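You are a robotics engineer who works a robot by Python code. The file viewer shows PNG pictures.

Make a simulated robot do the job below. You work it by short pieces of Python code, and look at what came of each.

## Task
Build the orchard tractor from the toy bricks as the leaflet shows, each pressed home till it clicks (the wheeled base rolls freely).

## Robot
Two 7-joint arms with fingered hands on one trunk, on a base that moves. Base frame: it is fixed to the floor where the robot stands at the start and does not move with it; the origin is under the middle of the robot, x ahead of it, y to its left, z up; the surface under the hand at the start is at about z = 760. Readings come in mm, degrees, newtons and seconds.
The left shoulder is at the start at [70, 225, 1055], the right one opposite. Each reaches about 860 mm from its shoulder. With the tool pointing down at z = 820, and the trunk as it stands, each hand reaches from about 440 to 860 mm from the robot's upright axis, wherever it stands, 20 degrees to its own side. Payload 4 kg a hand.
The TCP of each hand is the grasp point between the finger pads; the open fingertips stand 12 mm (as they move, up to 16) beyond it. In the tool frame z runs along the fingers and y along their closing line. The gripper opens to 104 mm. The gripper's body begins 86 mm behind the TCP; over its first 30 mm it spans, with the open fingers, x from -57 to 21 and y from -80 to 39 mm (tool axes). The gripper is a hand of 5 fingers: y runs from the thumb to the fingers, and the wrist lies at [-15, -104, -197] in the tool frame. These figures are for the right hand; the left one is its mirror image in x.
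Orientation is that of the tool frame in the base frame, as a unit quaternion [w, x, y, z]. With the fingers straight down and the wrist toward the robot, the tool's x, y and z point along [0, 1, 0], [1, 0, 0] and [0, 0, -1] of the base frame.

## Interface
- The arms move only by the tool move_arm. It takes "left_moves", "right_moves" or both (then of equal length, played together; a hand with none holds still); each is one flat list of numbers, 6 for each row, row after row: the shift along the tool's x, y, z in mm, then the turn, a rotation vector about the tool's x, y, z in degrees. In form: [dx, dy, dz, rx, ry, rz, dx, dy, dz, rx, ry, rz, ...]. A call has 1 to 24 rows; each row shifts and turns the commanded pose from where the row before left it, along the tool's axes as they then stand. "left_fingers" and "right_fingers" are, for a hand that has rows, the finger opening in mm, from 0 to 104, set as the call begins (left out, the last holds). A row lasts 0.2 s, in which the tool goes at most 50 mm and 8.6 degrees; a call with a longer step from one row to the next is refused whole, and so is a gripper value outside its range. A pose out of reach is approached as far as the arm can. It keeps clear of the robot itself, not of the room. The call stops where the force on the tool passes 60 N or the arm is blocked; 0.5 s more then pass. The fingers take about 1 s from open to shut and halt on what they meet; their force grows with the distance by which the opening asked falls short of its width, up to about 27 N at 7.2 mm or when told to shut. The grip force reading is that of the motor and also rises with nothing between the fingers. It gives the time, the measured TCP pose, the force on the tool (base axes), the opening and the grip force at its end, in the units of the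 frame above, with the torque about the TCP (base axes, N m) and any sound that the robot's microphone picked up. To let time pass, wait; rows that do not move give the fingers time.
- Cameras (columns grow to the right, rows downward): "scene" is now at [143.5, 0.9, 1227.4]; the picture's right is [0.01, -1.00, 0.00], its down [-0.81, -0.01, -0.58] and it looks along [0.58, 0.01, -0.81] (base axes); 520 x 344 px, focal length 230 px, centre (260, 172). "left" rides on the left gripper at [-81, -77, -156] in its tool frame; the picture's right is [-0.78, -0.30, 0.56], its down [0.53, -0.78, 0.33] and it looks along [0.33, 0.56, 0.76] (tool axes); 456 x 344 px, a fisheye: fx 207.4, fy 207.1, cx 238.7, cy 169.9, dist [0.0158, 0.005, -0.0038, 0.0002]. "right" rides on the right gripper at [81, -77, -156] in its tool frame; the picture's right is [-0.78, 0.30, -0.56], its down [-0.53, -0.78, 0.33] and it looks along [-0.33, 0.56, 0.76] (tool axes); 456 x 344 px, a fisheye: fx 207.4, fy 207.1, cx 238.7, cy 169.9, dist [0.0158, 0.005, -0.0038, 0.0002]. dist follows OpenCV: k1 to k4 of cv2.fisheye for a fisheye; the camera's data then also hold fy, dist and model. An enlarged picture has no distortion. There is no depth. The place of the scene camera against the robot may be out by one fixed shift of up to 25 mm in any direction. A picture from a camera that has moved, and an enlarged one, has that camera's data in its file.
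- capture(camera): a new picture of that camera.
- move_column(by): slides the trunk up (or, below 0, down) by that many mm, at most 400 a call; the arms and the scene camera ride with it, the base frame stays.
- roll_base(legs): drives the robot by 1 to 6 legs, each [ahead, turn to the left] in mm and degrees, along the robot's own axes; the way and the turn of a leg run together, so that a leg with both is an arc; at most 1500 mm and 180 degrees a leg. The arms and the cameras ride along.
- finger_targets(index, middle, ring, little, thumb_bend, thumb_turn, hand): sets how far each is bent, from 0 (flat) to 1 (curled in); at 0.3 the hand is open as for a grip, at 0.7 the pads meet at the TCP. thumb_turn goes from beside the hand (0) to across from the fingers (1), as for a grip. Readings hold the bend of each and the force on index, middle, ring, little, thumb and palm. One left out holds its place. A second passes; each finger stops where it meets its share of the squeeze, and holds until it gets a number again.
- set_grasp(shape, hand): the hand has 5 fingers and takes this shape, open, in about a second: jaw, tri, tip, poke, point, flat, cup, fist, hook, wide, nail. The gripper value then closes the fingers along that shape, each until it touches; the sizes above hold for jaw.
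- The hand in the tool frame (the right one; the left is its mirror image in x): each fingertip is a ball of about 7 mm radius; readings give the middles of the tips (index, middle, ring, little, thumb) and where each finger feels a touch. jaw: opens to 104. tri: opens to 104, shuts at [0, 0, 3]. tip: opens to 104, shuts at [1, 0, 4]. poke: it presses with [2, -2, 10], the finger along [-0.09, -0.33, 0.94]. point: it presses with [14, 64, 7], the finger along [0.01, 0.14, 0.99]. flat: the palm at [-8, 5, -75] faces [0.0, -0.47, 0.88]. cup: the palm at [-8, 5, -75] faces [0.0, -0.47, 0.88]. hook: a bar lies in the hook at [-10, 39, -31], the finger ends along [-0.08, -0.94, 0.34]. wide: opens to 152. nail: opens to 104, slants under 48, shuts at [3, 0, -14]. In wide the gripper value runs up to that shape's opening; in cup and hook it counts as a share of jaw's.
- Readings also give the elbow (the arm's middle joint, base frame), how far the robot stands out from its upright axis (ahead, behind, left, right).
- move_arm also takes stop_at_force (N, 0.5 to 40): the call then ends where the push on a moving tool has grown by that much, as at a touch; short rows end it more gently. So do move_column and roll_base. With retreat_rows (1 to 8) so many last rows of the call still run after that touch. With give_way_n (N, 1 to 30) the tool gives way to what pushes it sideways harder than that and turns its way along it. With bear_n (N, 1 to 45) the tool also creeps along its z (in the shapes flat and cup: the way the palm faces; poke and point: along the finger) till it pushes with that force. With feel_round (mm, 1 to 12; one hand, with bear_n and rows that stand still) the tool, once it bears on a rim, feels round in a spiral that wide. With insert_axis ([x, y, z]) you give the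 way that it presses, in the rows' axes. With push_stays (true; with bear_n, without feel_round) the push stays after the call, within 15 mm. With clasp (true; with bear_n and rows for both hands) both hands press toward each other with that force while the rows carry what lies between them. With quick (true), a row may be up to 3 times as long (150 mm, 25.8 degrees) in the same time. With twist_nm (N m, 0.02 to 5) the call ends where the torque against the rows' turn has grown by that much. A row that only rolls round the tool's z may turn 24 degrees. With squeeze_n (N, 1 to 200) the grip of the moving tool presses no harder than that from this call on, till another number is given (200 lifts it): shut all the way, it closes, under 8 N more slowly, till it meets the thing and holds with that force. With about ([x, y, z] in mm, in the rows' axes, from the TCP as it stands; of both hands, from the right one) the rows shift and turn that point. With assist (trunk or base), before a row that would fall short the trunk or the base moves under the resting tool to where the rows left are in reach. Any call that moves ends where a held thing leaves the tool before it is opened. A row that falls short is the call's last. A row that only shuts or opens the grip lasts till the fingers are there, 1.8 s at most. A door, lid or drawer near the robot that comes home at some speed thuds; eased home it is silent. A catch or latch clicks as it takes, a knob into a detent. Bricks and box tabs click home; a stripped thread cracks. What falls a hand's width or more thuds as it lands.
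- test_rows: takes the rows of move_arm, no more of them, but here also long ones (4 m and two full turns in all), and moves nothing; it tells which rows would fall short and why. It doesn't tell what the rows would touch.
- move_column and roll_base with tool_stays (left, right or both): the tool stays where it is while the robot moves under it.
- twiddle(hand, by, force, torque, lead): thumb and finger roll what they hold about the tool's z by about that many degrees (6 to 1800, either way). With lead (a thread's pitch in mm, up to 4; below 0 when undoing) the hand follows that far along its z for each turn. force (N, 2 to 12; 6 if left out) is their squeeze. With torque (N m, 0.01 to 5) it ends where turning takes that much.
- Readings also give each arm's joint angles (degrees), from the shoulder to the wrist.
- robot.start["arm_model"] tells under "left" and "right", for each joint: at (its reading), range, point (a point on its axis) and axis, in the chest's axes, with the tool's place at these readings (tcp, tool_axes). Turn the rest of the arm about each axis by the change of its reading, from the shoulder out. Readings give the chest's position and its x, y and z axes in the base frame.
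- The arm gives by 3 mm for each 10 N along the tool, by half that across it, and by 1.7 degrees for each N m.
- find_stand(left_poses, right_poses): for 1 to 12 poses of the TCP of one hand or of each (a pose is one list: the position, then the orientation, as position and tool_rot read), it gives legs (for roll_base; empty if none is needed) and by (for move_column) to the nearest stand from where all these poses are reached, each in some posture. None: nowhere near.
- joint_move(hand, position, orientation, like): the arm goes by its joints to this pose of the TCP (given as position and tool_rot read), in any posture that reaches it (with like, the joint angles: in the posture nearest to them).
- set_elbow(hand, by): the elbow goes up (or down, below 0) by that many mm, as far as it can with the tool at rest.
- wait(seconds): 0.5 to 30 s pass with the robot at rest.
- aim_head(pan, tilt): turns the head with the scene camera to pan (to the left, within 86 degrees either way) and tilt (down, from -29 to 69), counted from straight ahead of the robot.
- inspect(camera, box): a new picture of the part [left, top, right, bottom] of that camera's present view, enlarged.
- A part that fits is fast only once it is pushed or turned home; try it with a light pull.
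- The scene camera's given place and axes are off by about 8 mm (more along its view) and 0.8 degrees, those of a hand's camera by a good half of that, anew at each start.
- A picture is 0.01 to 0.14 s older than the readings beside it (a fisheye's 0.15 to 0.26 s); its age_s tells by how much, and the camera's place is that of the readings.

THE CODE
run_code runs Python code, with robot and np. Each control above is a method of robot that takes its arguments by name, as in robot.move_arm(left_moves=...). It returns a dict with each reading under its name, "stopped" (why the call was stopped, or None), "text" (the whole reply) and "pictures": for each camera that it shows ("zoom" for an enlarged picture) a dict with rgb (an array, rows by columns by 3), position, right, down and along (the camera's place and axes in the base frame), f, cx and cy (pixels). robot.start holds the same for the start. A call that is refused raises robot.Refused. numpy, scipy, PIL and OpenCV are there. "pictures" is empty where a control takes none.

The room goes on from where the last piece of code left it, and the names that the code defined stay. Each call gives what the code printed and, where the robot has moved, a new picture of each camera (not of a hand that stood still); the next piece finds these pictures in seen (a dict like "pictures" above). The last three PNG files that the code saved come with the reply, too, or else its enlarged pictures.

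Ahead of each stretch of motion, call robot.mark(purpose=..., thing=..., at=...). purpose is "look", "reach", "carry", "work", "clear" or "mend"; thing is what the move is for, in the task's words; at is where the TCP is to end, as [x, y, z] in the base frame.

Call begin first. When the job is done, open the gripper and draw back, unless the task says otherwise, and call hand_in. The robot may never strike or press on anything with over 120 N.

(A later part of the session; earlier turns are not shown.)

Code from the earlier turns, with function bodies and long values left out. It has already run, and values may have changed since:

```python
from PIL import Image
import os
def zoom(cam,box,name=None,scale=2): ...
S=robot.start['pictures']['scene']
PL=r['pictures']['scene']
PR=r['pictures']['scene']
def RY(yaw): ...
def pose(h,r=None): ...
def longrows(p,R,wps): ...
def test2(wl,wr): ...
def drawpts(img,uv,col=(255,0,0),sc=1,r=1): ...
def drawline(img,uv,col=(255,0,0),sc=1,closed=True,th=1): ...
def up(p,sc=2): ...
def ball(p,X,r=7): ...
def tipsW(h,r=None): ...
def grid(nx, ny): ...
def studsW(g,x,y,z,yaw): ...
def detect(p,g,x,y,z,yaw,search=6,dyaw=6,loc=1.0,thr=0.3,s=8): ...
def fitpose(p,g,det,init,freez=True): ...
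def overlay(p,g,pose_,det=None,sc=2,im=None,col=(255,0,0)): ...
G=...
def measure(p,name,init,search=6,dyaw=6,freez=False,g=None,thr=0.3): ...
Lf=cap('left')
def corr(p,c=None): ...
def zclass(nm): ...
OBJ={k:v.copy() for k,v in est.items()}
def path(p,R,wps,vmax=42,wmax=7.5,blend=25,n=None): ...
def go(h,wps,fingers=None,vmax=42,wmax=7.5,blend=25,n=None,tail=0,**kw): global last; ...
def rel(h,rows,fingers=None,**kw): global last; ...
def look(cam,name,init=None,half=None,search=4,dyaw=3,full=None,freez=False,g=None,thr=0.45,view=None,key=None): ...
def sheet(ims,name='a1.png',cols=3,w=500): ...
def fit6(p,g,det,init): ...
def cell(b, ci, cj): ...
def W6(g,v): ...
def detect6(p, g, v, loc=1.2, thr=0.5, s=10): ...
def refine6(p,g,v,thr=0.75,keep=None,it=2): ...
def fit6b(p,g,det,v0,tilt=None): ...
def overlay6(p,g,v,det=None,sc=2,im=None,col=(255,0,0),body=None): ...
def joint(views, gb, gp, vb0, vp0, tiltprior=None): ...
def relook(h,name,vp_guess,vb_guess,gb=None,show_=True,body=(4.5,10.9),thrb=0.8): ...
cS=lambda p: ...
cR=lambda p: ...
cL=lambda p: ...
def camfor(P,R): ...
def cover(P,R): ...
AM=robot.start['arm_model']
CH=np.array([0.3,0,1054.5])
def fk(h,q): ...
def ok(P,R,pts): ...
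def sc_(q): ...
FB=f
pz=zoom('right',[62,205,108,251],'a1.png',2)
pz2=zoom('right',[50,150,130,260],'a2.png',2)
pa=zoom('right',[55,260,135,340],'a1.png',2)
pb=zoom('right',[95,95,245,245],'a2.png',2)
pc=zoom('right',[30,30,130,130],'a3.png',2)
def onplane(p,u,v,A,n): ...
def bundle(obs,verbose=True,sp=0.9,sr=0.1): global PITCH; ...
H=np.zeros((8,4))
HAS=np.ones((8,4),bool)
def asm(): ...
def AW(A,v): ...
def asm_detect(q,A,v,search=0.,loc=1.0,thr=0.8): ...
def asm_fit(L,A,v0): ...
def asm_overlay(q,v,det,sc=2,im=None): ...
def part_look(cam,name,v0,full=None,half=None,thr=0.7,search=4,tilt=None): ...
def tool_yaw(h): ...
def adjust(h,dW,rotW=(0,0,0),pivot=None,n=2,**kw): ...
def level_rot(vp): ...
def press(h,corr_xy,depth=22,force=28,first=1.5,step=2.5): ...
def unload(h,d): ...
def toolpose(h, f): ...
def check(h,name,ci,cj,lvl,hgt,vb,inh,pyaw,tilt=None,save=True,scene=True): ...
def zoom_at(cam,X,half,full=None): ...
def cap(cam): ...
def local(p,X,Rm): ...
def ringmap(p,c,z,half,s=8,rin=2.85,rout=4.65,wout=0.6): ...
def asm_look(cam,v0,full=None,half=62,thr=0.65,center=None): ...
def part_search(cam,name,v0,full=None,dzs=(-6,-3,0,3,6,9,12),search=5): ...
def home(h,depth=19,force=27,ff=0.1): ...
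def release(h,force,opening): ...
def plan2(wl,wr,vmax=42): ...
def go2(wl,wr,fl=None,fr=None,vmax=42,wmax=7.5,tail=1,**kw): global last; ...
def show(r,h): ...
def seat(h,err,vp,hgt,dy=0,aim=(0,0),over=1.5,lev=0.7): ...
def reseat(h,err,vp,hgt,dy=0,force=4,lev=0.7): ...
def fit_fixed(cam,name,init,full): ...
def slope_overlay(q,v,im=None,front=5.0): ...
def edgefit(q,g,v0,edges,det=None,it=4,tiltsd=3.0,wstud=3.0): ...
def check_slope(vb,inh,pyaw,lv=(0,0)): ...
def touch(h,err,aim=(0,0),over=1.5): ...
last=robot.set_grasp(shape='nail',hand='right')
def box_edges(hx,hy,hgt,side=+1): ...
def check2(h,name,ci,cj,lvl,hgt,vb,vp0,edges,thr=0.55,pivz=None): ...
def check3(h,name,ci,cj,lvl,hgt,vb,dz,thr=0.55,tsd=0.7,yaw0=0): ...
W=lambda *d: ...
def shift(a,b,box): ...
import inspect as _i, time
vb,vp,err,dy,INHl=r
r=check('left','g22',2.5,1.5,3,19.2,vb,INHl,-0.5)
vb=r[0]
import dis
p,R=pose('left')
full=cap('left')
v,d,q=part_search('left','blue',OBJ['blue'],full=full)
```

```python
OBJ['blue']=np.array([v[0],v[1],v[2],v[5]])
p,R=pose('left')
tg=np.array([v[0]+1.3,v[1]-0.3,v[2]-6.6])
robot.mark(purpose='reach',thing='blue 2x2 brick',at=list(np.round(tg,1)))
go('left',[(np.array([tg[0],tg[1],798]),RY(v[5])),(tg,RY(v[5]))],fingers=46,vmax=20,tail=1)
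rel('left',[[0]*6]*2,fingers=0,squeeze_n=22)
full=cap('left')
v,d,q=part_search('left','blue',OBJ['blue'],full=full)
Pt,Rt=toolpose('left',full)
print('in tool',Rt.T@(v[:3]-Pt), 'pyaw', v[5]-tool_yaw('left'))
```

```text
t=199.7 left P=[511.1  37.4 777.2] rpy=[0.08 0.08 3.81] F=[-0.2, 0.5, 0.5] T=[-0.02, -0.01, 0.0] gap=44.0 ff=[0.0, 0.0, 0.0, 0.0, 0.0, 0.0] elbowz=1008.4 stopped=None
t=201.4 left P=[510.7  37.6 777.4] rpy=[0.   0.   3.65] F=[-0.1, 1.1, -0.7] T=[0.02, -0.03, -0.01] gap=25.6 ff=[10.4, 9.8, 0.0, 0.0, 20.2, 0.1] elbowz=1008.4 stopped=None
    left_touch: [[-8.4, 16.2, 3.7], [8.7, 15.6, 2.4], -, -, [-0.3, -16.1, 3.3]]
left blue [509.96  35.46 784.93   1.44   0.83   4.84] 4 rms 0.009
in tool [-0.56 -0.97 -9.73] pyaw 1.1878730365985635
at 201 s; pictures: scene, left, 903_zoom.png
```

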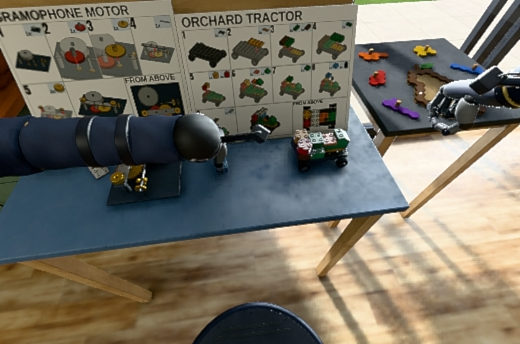

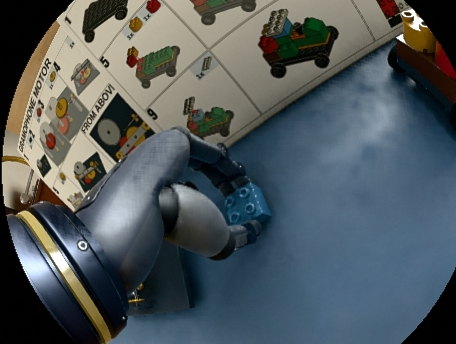

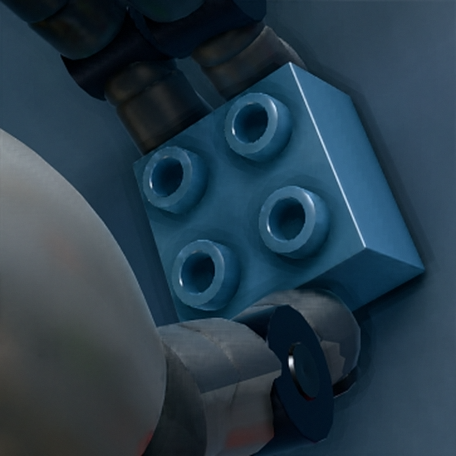

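```python
INHl=Rt.T@(v[:3]-Pt); pyl=v[5]-tool_yaw('left')
c=cell(vb,2.5,1.5); print(c)
Rg=RY(vb[3]-pyl)
top=np.array([c[0],c[1],797.6+6*6.4+19.2])
tg=top-Rg@INHl+np.array([0,0,12])
print(tg)
p,R=pose('left')
robot.mark(purpose='carry',thing='blue 2x2 brick',at=list(np.round(tg-[0,0,12],1)))
go('left',[(p+[0,0,50],R),(np.array([516,-60,878]),Rg),(np.array([tg[0],tg[1]+10,878]),Rg),(tg,Rg)],tail=3)
r=check('left','blue',2.5,1.5,6,19.2,vb,INHl,pyl)
```

```text
[ 523.52 -198.29  796.82]
[ 524.47 -197.71  857.47]
t=204.3 left P=[ 523.5 -199.3  857.3] rpy=[ 0.32 -0.    1.13] F=[0.4, 0.4, 0.0] T=[0.03, 0.02, 0.04] gap=25.7 ff=[10.1, 10.1, 0.0, 0.0, 20.3, 0.1] elbowz=1048.9 stopped=None
    left_touch: [[-8.4, 15.8, 4.8], [8.3, 15.7, 2.4], -, -, [0.9, -15.8, 3.6]]
left asm [ 521.58 -215.57  798.18    1.99] 11 rms 0.07
left blue [ 521.2  -200.98  867.33    1.64    0.64    1.36] 4 rms 0.007 [1.06 1.04 1.08 1.03]
in tool [-0.51 -1.09 -9.57] | bottom minus seat [-0.11 -0.73 11.56] level by [-1.62 -0.68  0.  ] yaw err -0.63
at 204 s; pictures: scene, left, a1.png
```

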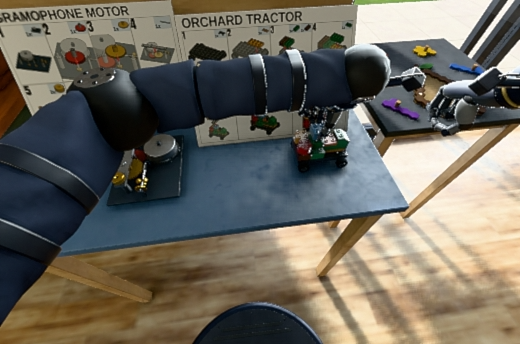

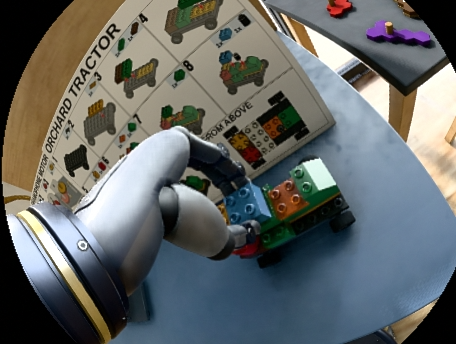

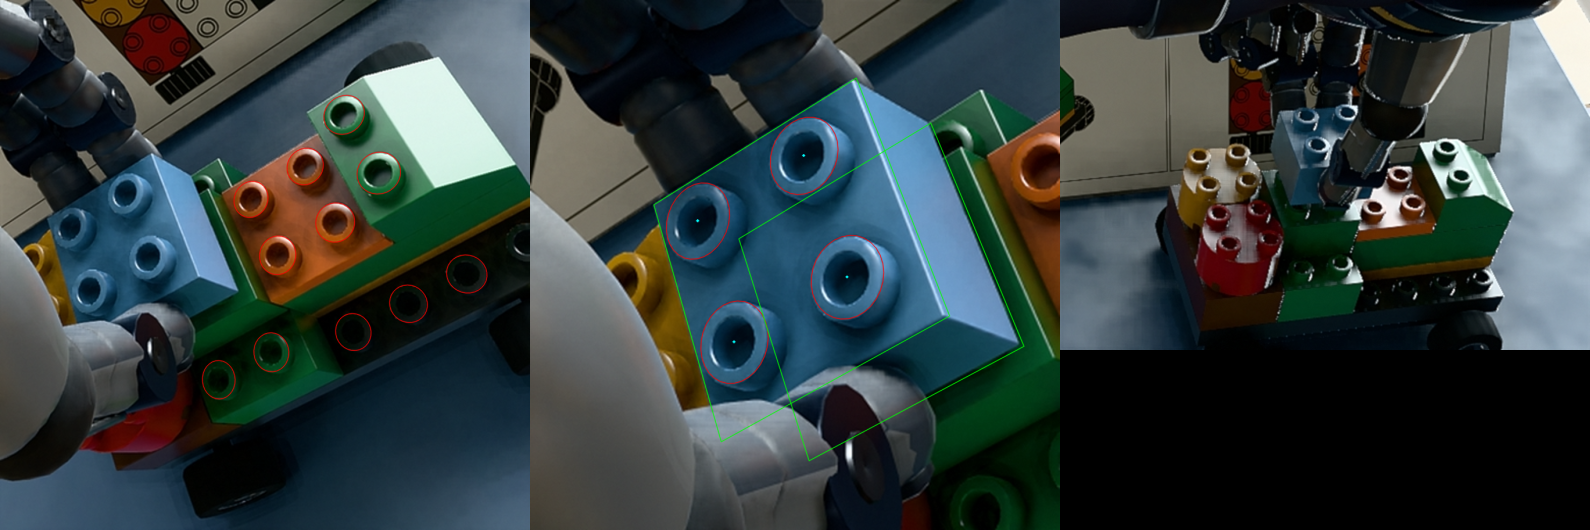

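```python
vb,vp,err,dy,INHl=r
seat('left',err,vp,19.2,dy)
r=check('left','blue',2.5,1.5,6,19.2,vb,INHl,pyl)
```

```text
t=205.3 left P=[ 525.  -198.2  849.4] rpy=[-0.9  -0.39  2.19] F=[-0.4, 0.3, 6.0] T=[-0.02, 0.01, -0.04] gap=25.7 ff=[10.1, 10.7, 0.0, 0.0, 21.2, 0.0] elbowz=1044.5 stopped=None
    left_touch: [[-8.7, 16.4, 3.2], [9.1, 16.0, 2.9], -, -, [1.6, -16.0, 3.9]]
left asm [ 523.24 -215.04  797.67    2.53] 12 rms 0.069
left blue [ 523.6  -199.48  859.11    0.89    0.76    1.94] 4 rms 0.018 [1.06 1.05 1.09 1.01]
in tool [-0.62 -0.35 -9.93] | bottom minus seat [ 0.73 -0.07  3.84] level by [-0.87 -0.79  0.  ] yaw err -0.59
at 205 s; pictures: scene, left, a1.png
```

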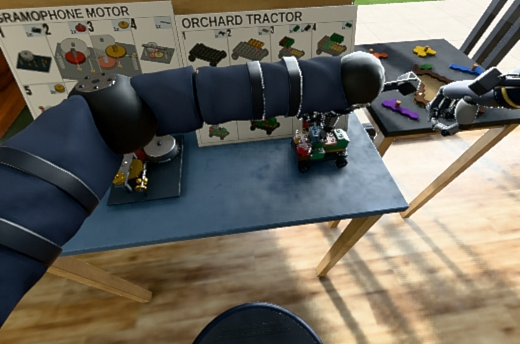

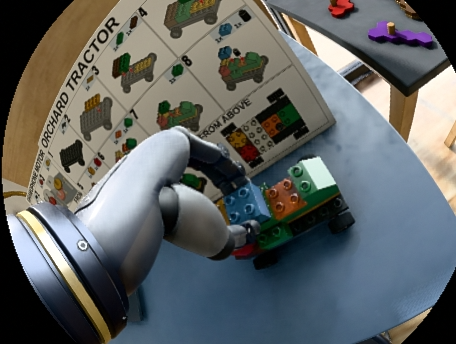

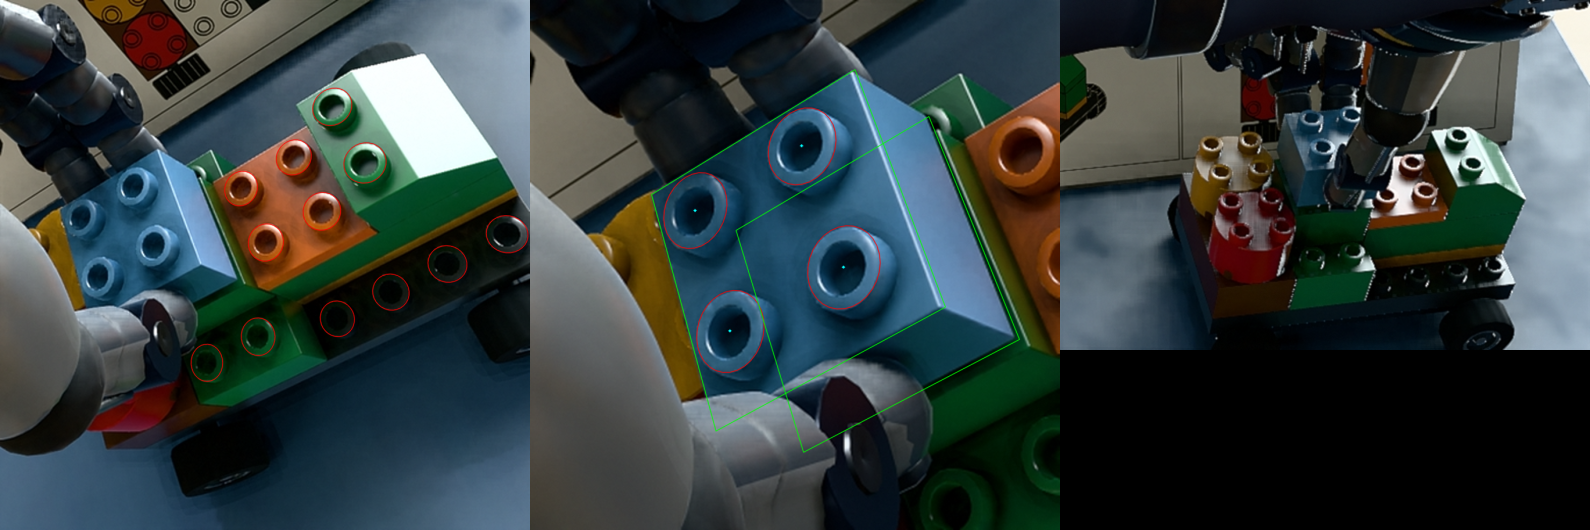

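```python
vb,vp,err,dy,INHl=r
p,R=pose('left')
u=lambda d:list(R.T@np.array(d,float))
rel('left',[u([-0.3,0,3.2])+[0,0,-0.5],u([-0.6,0.05,0])+[0,0,0],u([0,0,-2.6])+[0,0,0],[0]*6,[0]*6])
r=check('left','blue',2.5,1.5,6,19.2,vb,INHl,pyl)
```

```text
t=206.4 left P=[ 522.7 -198.9  848.8] rpy=[-0.9  -0.38  2.6 ] F=[0.4, -0.4, 3.0] T=[0.03, -0.03, 0.04] gap=25.3 ff=[10.3, 10.6, 0.0, 0.1, 20.6, 0.0] elbowz=1046.2 stopped=None
    left_touch: [[-8.1, 15.7, 3.8], [10.7, 16.0, 3.1], -, -, [0.6, -16.3, 3.7]]
left asm [ 522.28 -215.66  797.9     2.4 ] 11 rms 0.077
left blue [ 521.78 -199.58  858.76    0.38    0.19    2.39] 4 rms 0.002 [1.05 1.04 1.09 1.01]
in tool [-0.52 -0.79 -9.69] | bottom minus seat [0.08 0.25 3.26] level by [-0.37 -0.2   0.  ] yaw err -0.01
at 207 s; pictures: scene, a1.png
```

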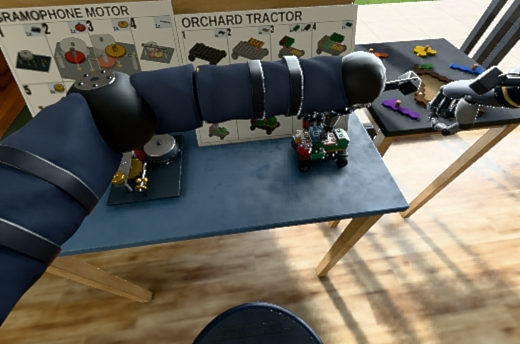

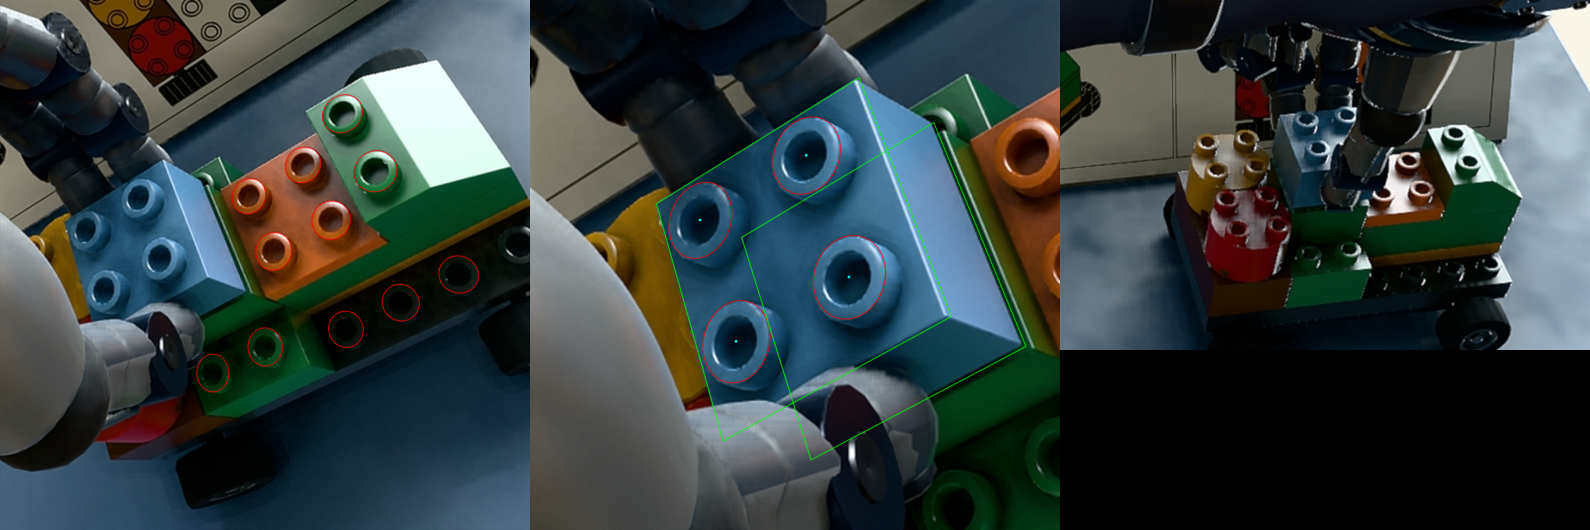

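```python
vb,vp,err,dy,INHl=r
robot.mark(purpose='work',thing='blue 2x2 brick',at=[523,-199,844.5])
home('left',depth=12.5,force=19)
r=check('left','blue',2.5,1.5,6,19.2,vb,INHl,pyl)
```

```text
t=207.9 left P=[ 522.7 -198.7  845.3] rpy=[-1.16 -0.95  2.6 ] F=[2.3, 0.1, 17.8] T=[0.0, -0.02, 0.01] gap=25.5 ff=[12.8, 11.9, 0.0, 0.1, 22.1, 0.0] elbowz=1042.1 stopped=None
    left_touch: [[-8.8, 15.3, 3.8], [8.9, 16.2, 3.0], -, -, [-0.3, -15.7, 2.3]]
    heard: click
left asm [ 522.39 -215.54  797.74    2.49] 12 rms 0.081
left blue [ 521.79 -199.49  855.19    0.38    0.17    2.52] 4 rms 0.007 [1.06 1.05 1.08 1.  ]
in tool [ -1.07  -0.55 -10.58] | bottom minus seat [ 0.01  0.22 -0.14] level by [-0.38 -0.19  0.  ] yaw err 0.04
at 208 s; pictures: scene, left, a1.png
```

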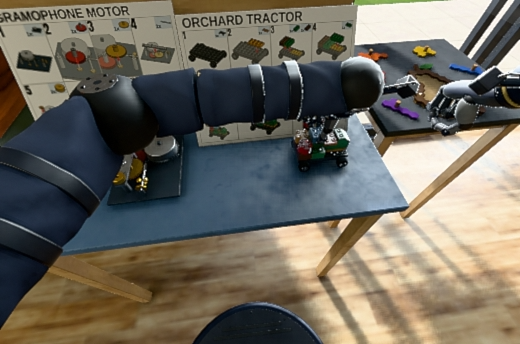

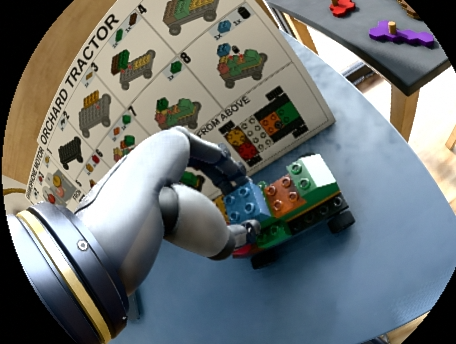

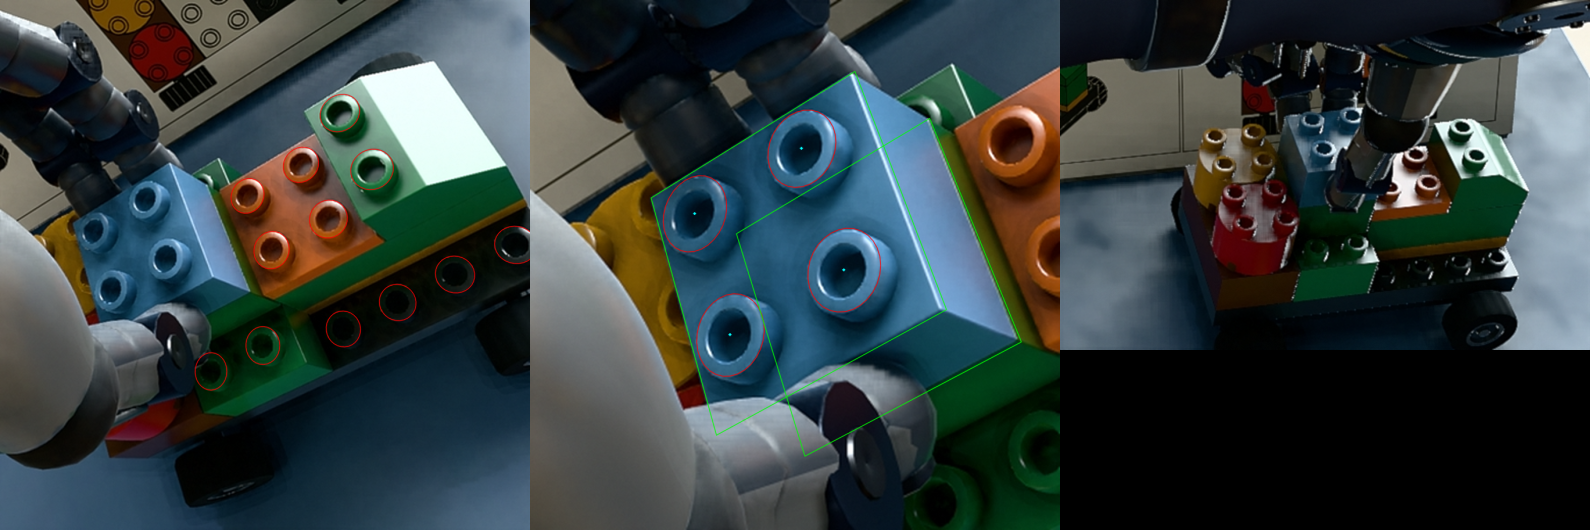

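```python
vb=r[0]; H[2:4,1:3]=9
print(last['text'][:3000])
fr=robot.capture(camera='right')['pictures']['right']
Image.fromarray(fr['rgb']).resize((1368,1032),Image.LANCZOS).save('b1.png')
print(fr['position'],fr['along'])
print(AM if 'AM' in globals() else None)
```

```text
t: 207.9
left_position: [522.7, -198.7, 845.3]
left_tool_rot: [0.013, 0.691, 0.723, -0.001]
left_wrist_force: [2.3, 0.1, 17.8]
left_torque: [0.0, -0.02, 0.01]
left_finger_gap: 25.5
left_gripper_force: 22.1
left_shape: tri
left_bend: [0.6, 0.6, 1.0, 1.0, 0.59, 1.0]
left_finger forces: [12.8, 11.9, 0.0, 0.1, 22.1, 0.0]
left_fingertips: [[-9.5, 19.8, 4.5], [8.6, 19.9, 2.6], [25.3, -4.1, -65.1], [37.6, -5.4, -71.1], [-0.1, -20.4, 1.5]]
left_touch: [[-8.8, 15.3, 3.8], [8.9, 16.2, 3.0], -, -, [-0.3, -15.7, 2.3]]
left_joint angles: [87.1, -14.3, -90.1, 73.5, 49.3, -89.1, 91.2]
left_elbow: [385.0, 125.3, 1042.1]
right_position: [468.6, -429.9, 883.5]
right_tool_rot: [-0.003, 0.706, 0.708, -0.004]
right_wrist_force: [0.0, 0.5, -0.1]
right_torque: [0.0, -0.04, 0.0]
right_finger_gap: 0.0
right_gripper_force: 19.7
right_shape: nail
right_bend: [0.77, 1.0, 1.0, 1.0, 0.5, 1.0]
right_finger forces: [0.0, 0.0, 0.0, 0.0, 0.0, 0.0]
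right_fingertips: [[4.5, 2.7, -14.5], [-8.8, -1.8, -58.6], [-24.7, -3.6, -64.8], [-36.4, -5.6, -71.0], [2.2, -6.7, -14.8]]
right_joint angles: [58.4, 92.4, -54.9, 116.3, 76.3, -59.9, 28.3]
right_elbow: [78.6, -554.3, 1068.9]
left joints allow a turn about the tool's z of: [130.0, -20.0]
trunk travel left (down, up): [-554.0, 386.0]
robot x, y, heading: [-3.1, -4.2, 0.1]
stands out: [581.0, 270.0, 308.0, 620.0]
chest position: [-0.5, 0.4, 1056.9]
chest axes: [[1.0, 0.0, 0.0016], [0.0, 1.0, -0.0005], [-0.0016, 0.0005, 1.0]]
head pan, tilt: [-5.0, 53.9]
heard: click
[ 393.6 -349.7 1039.8] [ 0.55 -0.33 -0.77]
{'left': {'at': [83.19, 35.82, -44.91, 112.8, 61.63, -115.17, 56.47], 'range': [[-66.0, 170.0], [-23.0, 147.0], [-147.0, 147.0], [2.0, 144.0], [-164.0, 164.0], [-115.0, 115.0], [-172.0, 172.0]], 'point': [[69.8, 155.0, 0.1], [69.8, 225.0, 0.1], [149.5, 283.0, -9.4], [345.4, 406.7, -18.5], [378.3, 338.3, 48.3], [408.6, 179.2, 183.3], [441.7, 179.2, 139.4]], 'axis': [[0.0, -1.0, 0.0], [0.1184, 0.0, 0.993], [-0.8051, -0.5853, 0.096], [0.3281, -0.5743, -0.75], [-0.1435, 0.7544, -0.6405], [-0.6656, -0.5525, -0.5017], [-0.6018, -0.0002, 0.7986]], 'slides': [False, False, False, False, False, False, False], 'tcp': [513.0, 164.2, -13.9], 'tool_axes': [[-0.0003, 1.0, 0.0], [1.0, 0.0003, 0.0], [0.0, 0.0, -1.0]]}, 'right': {'at': [62.2, 45.96, -18.64, 112.78, 56.18, -115.11, 32.26], 'range': [[-66.0, 170.0], [-23.0, 147.0], [-147.0, 147.0], [2.0, 144.0], [-164.0, 164.0], [-115.0, 115.0], [-172.0, 172.0]], 'point': [[69.8, -155.0, 0.1], [69.8, -225.0, 0.1], [130.7, -296.1, -32.0], [285.7, -457.7, -92.2], [337.4, -421.3, -13.2], [412.5, -319.4, 155.3], [445.6, -319.4, 111.4]], 'axis': [[0.0, -1.0, 0.0], [-0.4662, 0.0, -0.8847], [0.615, -0.7188, -0.3241], [-0.4535, -0.6587, 0.6003],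 [0.3565, 0.4833, 0.7996], [0.4262, -0.8457, 0.3211], [0.6016, -0.0002, -0.7988]], 'slides': [False, False, False, False, False, False, False], 'tcp': [516.9, -304.5, -41.9], 'tool_axes': [[0.0003, 1.0, 0.0], [1.0, -0.0003, -0.0002], [-0.0002, 0.0, -1.0]]}}
at 208 s; pictures: b1.png
```

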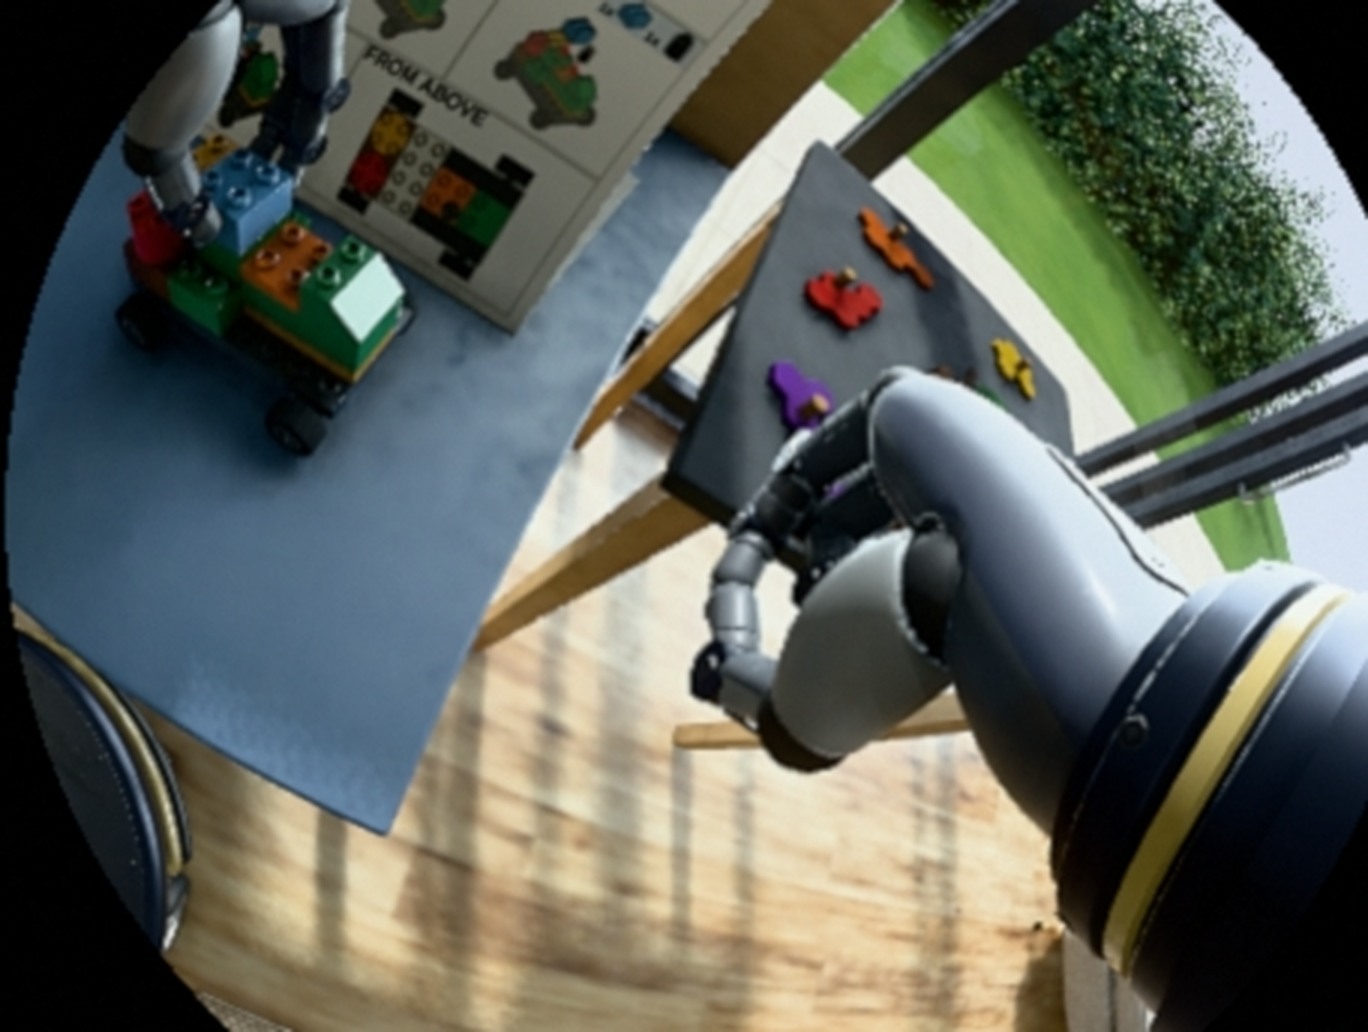

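```python
print(os.getcwd())
fs_=sorted(os.listdir('.'),key=lambda f:os.path.getmtime(f))
print(len(fs_), fs_[:10], fs_[-10:])
for k_ in ['FB','pz','pz2','pa','pb','pc','PL','PR','S','S1','Rf','Lf','fs','fl','PK','RK','park']:
    v_=globals().get(k_)
    if isinstance(v_,dict) and 'rgb' in v_: print(k_,v_['rgb'].shape,v_['position'],v_['along'],v_['f'])
    elif isinstance(v_,dict): print(k_,list(v_.keys()))
    else: print(k_,type(v_), v_ if isinstance(v_,np.ndarray) and v_.size<12 else '')
```

```text
/workdir/runs/start0
14 ['now.json', 'printed.txt', 'a4.png', 'a5.png', 'a6.png', 'a2.png', 'a3.png', 'a1.png', 'pics', 'b1.png'] ['a6.png', 'a2.png', 'a3.png', 'a1.png', 'pics', 'b1.png', '.new', '.shown', '.mark', '.link']
FB (344, 456, 3) [ 725.5 -490.3 1000.7] [-0.42  0.54 -0.73] 207.4
pz (456, 456, 3) [ 725.5 -490.3 1000.7] [-0.42  0.54 -0.73] 966.1
pz2 (456, 456, 3) [ 725.5 -490.3 1000.7] [-0.42  0.54 -0.73] 567.9
pa (456, 456, 3) [ 725.5 -490.3 1000.7] [-0.42  0.54 -0.73] 278.5
pb (456, 456, 3) [ 725.5 -490.3 1000.7] [-0.42  0.54 -0.73] 503.7
pc (456, 456, 3) [ 725.5 -490.3 1000.7] [-0.42  0.54 -0.73] 236.3
PL (344, 520, 3) [ 115.9   93.4 1257.4] [ 0.45  0.65 -0.62] 230.0
PR (344, 520, 3) [ 115.8  -93.7 1257.4] [ 0.45 -0.65 -0.62] 230.0
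S (344, 520, 3) [ 143.5    0.9 1227.4] [ 0.58  0.01 -0.81] 230.0
S1 (344, 520, 3) [ 143.9   -8.4 1228.2] [ 0.59 -0.05 -0.81] 230.0
Rf (344, 456, 3) [ 440.  -223.7 1167.9] [ 0.56 -0.33 -0.76] 207.4
Lf (344, 456, 3) [ 436.1   82.6 1196.1] [ 0.56  0.33 -0.76] 207.4
fs (344, 520, 3) [ 143.8   -8.3 1228.5] [ 0.59 -0.05 -0.81] 230.0
fl (344, 456, 3) [435.   -4.9 937.1] [ 0.47  0.45 -0.76] 207.4
PK <class 'numpy.ndarray'> [ 634.67 -352.5   905.93]
RK <class 'numpy.ndarray'> [[ 0.98 -0.19  0.04]
 [-0.11 -0.36  0.93]
 [-0.16 -0.91 -0.37]]
park <class 'tuple'>
at 208 s; pictures: none, as the robot has not moved
```

```python
W_=Image.new('RGB',(1824,1216))
for n_,p_ in enumerate([pz,pz2,pa,pb,pc]):
    W_.paste(Image.fromarray(p_['rgb']).resize((608,608),Image.LANCZOS),((n_%3)*608,(n_//3)*608))
W_.paste(Image.fromarray(FB['rgb']).resize((608,459),Image.LANCZOS),(1216,608))
W_.save('b1.png')
W_=Image.new('RGB',(1560,1032))
W_.paste(Image.fromarray(S['rgb']).resize((780,516),Image.LANCZOS),(0,0))
W_.paste(Image.fromarray(PL['rgb']).resize((780,516),Image.LANCZOS),(780,0))
W_.paste(Image.fromarray(PR['rgb']).resize((780,516),Image.LANCZOS),(0,516))
W_.paste(Image.fromarray(Lf['rgb']).resize((684,516),Image.LANCZOS),(780,516))
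W_.save('b2.png')
```

```text
at 208 s; pictures: b1.png, b2.png
```

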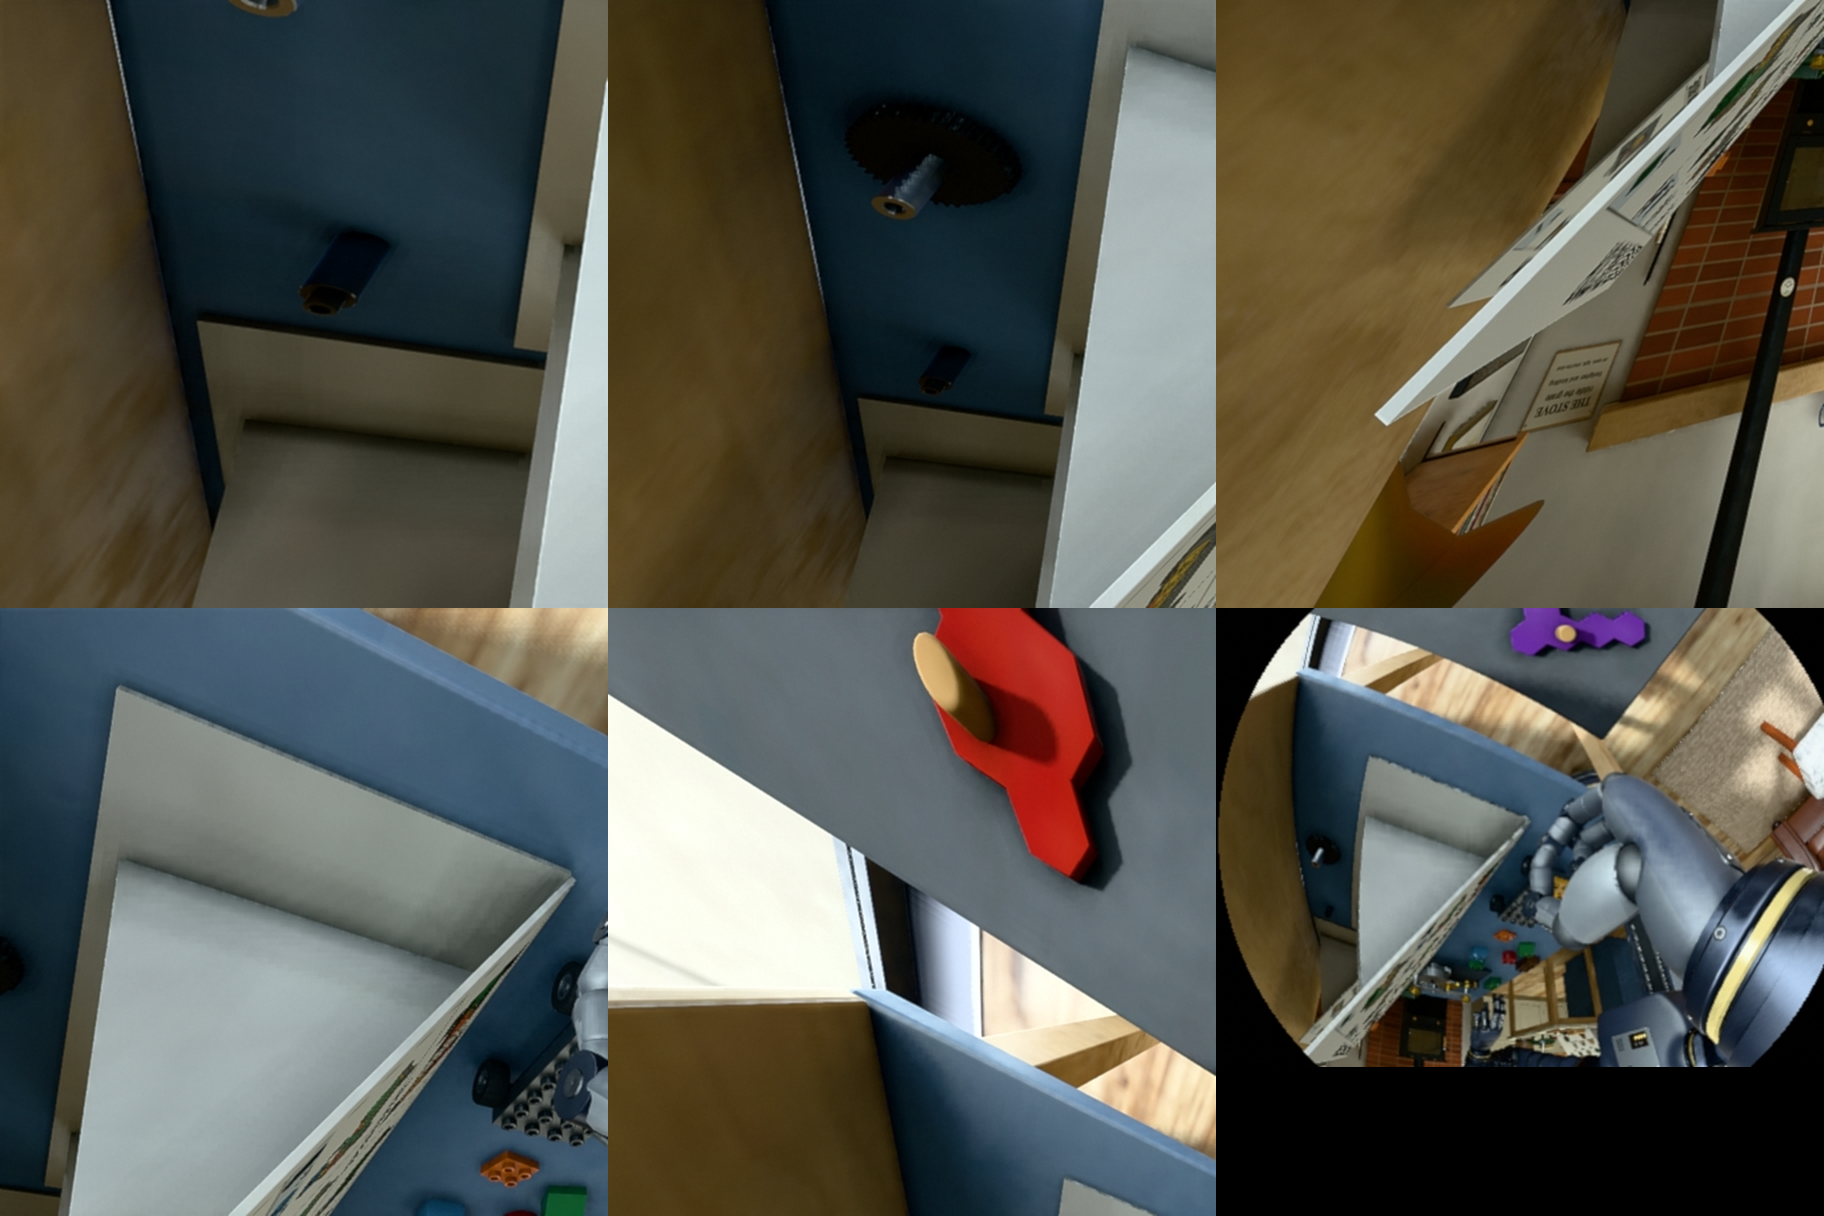

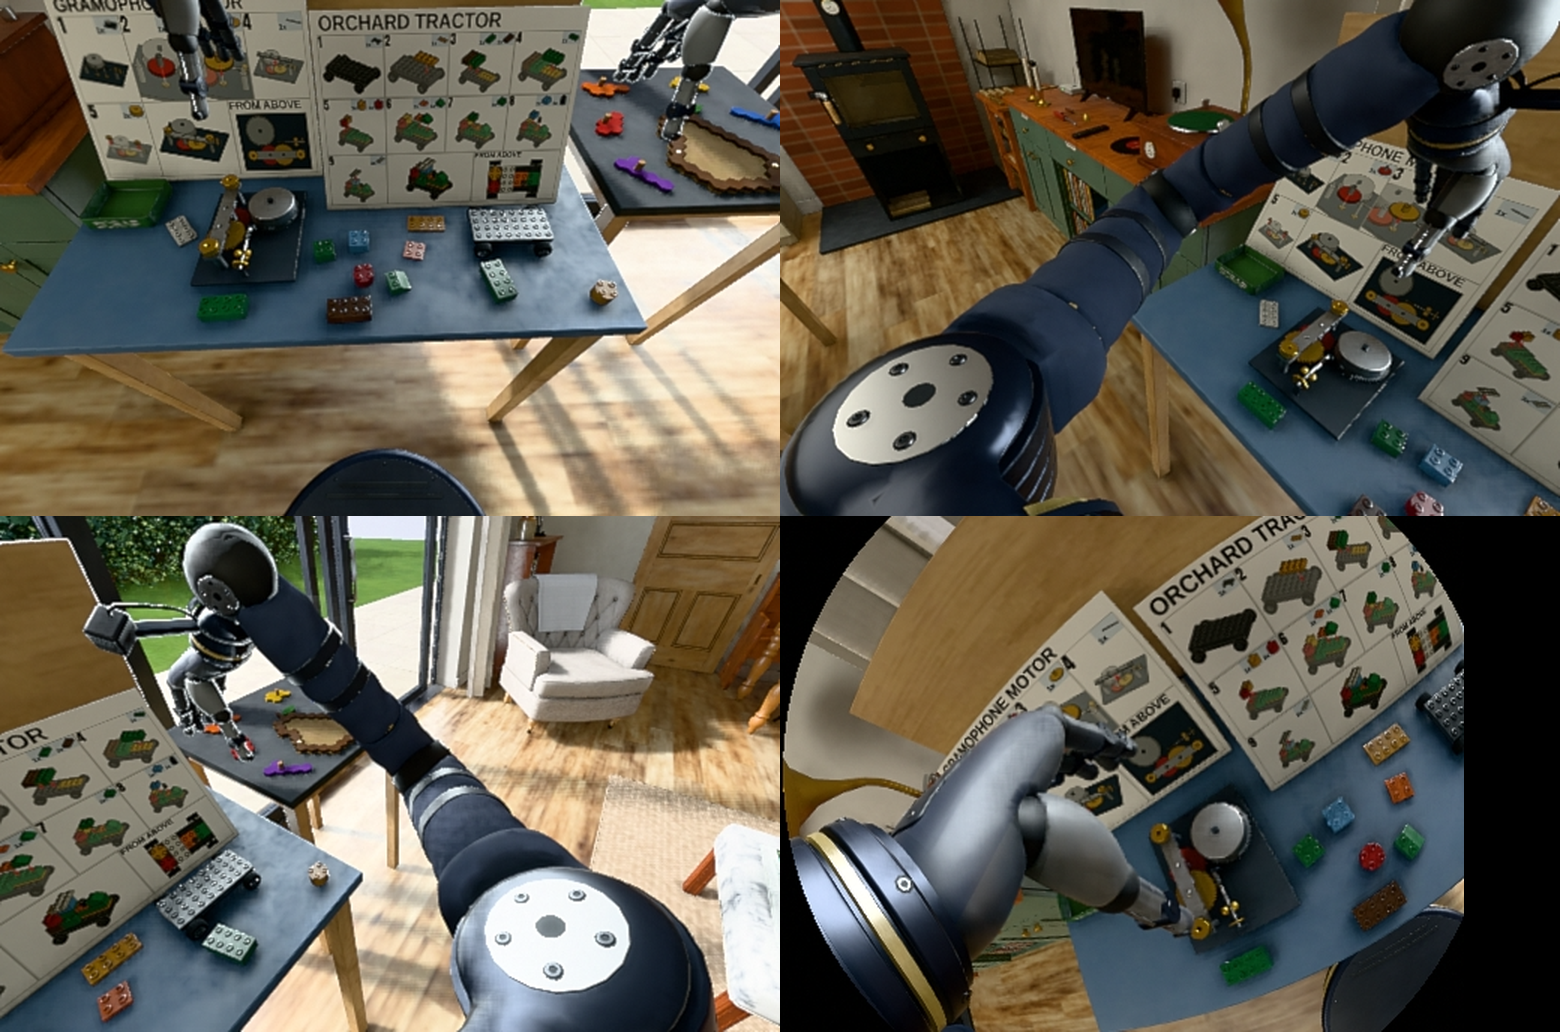

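```python
dis.dis(fk)
print(CH)
zs1=robot.inspect(camera='scene',box=[290,20,450,150])['pictures']['zoom']
zs2=robot.inspect(camera='scene',box=[400,50,520,150])['pictures']['zoom']
zs3=robot.inspect(camera='scene',box=[60,10,400,235])['pictures']['zoom']
W_=Image.new('RGB',(1800,1200))
for n_,p_ in enumerate([zs1,zs2,zs3]):
    im_=Image.fromarray(p_['rgb']); print(im_.size,p_['f'],p_['cx'],p_['cy'])
    W_.paste(im_.resize((int(im_.size[0]*1.7),int(im_.size[1]*1.7)),Image.LANCZOS),((n_%2)*900,(n_//2)*620))
W_.save('b1.png')
```

```text
3           RESUME                   0

  4           LOAD_GLOBAL              0 (AM)
              LOAD_FAST                0 (h)
              BINARY_SUBSCR
              STORE_FAST               2 (m)
              LOAD_GLOBAL              2 (np)
              LOAD_ATTR                5 (eye + NULL|self)
              LOAD_CONST               1 (3)
              CALL                     1
              STORE_FAST               3 (Rr)
              LOAD_GLOBAL              2 (np)
              LOAD_ATTR                7 (zeros + NULL|self)
              LOAD_CONST               1 (3)
              CALL                     1
              STORE_FAST               4 (t)
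              BUILD_LIST               0
              STORE_FAST               5 (pts)

  5           LOAD_GLOBAL              9 (range + NULL)
              LOAD_CONST               2 (7)
              CALL                     1
              GET_ITER
      L1:     FOR_ITER               201 (to L2)
              STORE_FAST               6 (i)

  6           LOAD_GLOBAL              2 (np)
              LOAD_ATTR               11 (array + NULL|self)
              LOAD_FAST                2 (m)
              LOAD_CONST               3 ('axis')
              BINARY_SUBSCR
              LOAD_FAST                6 (i)
              BINARY_SUBSCR
              CALL                     1
              STORE_FAST_LOAD_FAST   119 (a, a)
              LOAD_GLOBAL              2 (np)
              LOAD_ATTR               12 (linalg)
              LOAD_ATTR               15 (norm + NULL|self)
              LOAD_FAST                7 (a)
              CALL                     1
              BINARY_OP               11 (/)
              STORE_FAST               7 (a)
              LOAD_GLOBAL              2 (np)
              LOAD_ATTR               11 (array + NULL|self)
              LOAD_FAST                2 (m)
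              LOAD_CONST               4 ('point')
              BINARY_SUBSCR
              LOAD_FAST                6 (i)
              BINARY_SUBSCR
              CALL                     1
              STORE_FAST_LOAD_FAST   133 (p, pts)
              LOAD_ATTR               17 (append + NULL|self)
              LOAD_FAST_LOAD_FAST     56 (Rr, p)
              BINARY_OP                4 (@)
              LOAD_FAST                4 (t)
              BINARY_OP                0 (+)
              LOAD_GLOBAL             18 (CH)
              BINARY_OP                0 (+)
              CALL                     1
              POP_TOP

  7           LOAD_GLOBAL             20 (Rot)
              LOAD_ATTR               23 (from_rotvec + NULL|self)
              LOAD_FAST                7 (a)
              LOAD_GLOBAL              2 (np)
              LOAD_ATTR               25 (radians + NULL|self)
              LOAD_FAST_LOAD_FAST     22 (q, i)
              BINARY_SUBSCR
              LOAD_FAST                2 (m)
              LOAD_CONST               5 ('at')
              BINARY_SUBSCR
              LOAD_FAST                6 (i)
              BINARY_SUBSCR
              BINARY_OP               10 (-)
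              CALL                     1
              BINARY_OP                5 (*)
              CALL                     1
              LOAD_ATTR               27 (as_matrix + NULL|self)
              CALL                     0
              STORE_FAST_LOAD_FAST   148 (Ri, t)
              LOAD_FAST_LOAD_FAST     56 (Rr, p)
              LOAD_FAST_LOAD_FAST    152 (Ri, p)
              BINARY_OP                4 (@)
              BINARY_OP               10 (-)
              BINARY_OP                4 (@)
              BINARY_OP                0 (+)
              STORE_FAST_LOAD_FAST    67 (t, Rr)
              LOAD_FAST                9 (Ri)
              BINARY_OP                4 (@)
              STORE_FAST               3 (Rr)
              JUMP_BACKWARD          203 (to L1)

  5   L2:     END_FOR
              POP_TOP

  8           LOAD_FAST                3 (Rr)
              LOAD_GLOBAL              2 (np)
              LOAD_ATTR               11 (array + NULL|self)
              LOAD_FAST                2 (m)
              LOAD_CONST               6 ('tcp')
              BINARY_SUBSCR
              CALL                     1
              BINARY_OP                4 (@)
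              LOAD_FAST                4 (t)
              BINARY_OP                0 (+)
              LOAD_GLOBAL             18 (CH)
              BINARY_OP                0 (+)
              LOAD_FAST                3 (Rr)
              LOAD_GLOBAL              2 (np)
              LOAD_ATTR               11 (array + NULL|self)
              LOAD_FAST                2 (m)
              LOAD_CONST               7 ('tool_axes')
              BINARY_SUBSCR
              CALL                     1
              LOAD_ATTR               28 (T)
              BINARY_OP                4 (@)
              LOAD_GLOBAL              2 (np)
              LOAD_ATTR               11 (array + NULL|self)
              LOAD_FAST                5 (pts)
              CALL                     1
              BUILD_TUPLE              3
              RETURN_VALUE
[   0.3    0.  1054.5]
(520, 344) 608.7 -31.1 402.2
(520, 344) 791.3 -374.4 419.7
(520, 344) 351.7 305.9 247.7
at 208 s; pictures: b1.png
```

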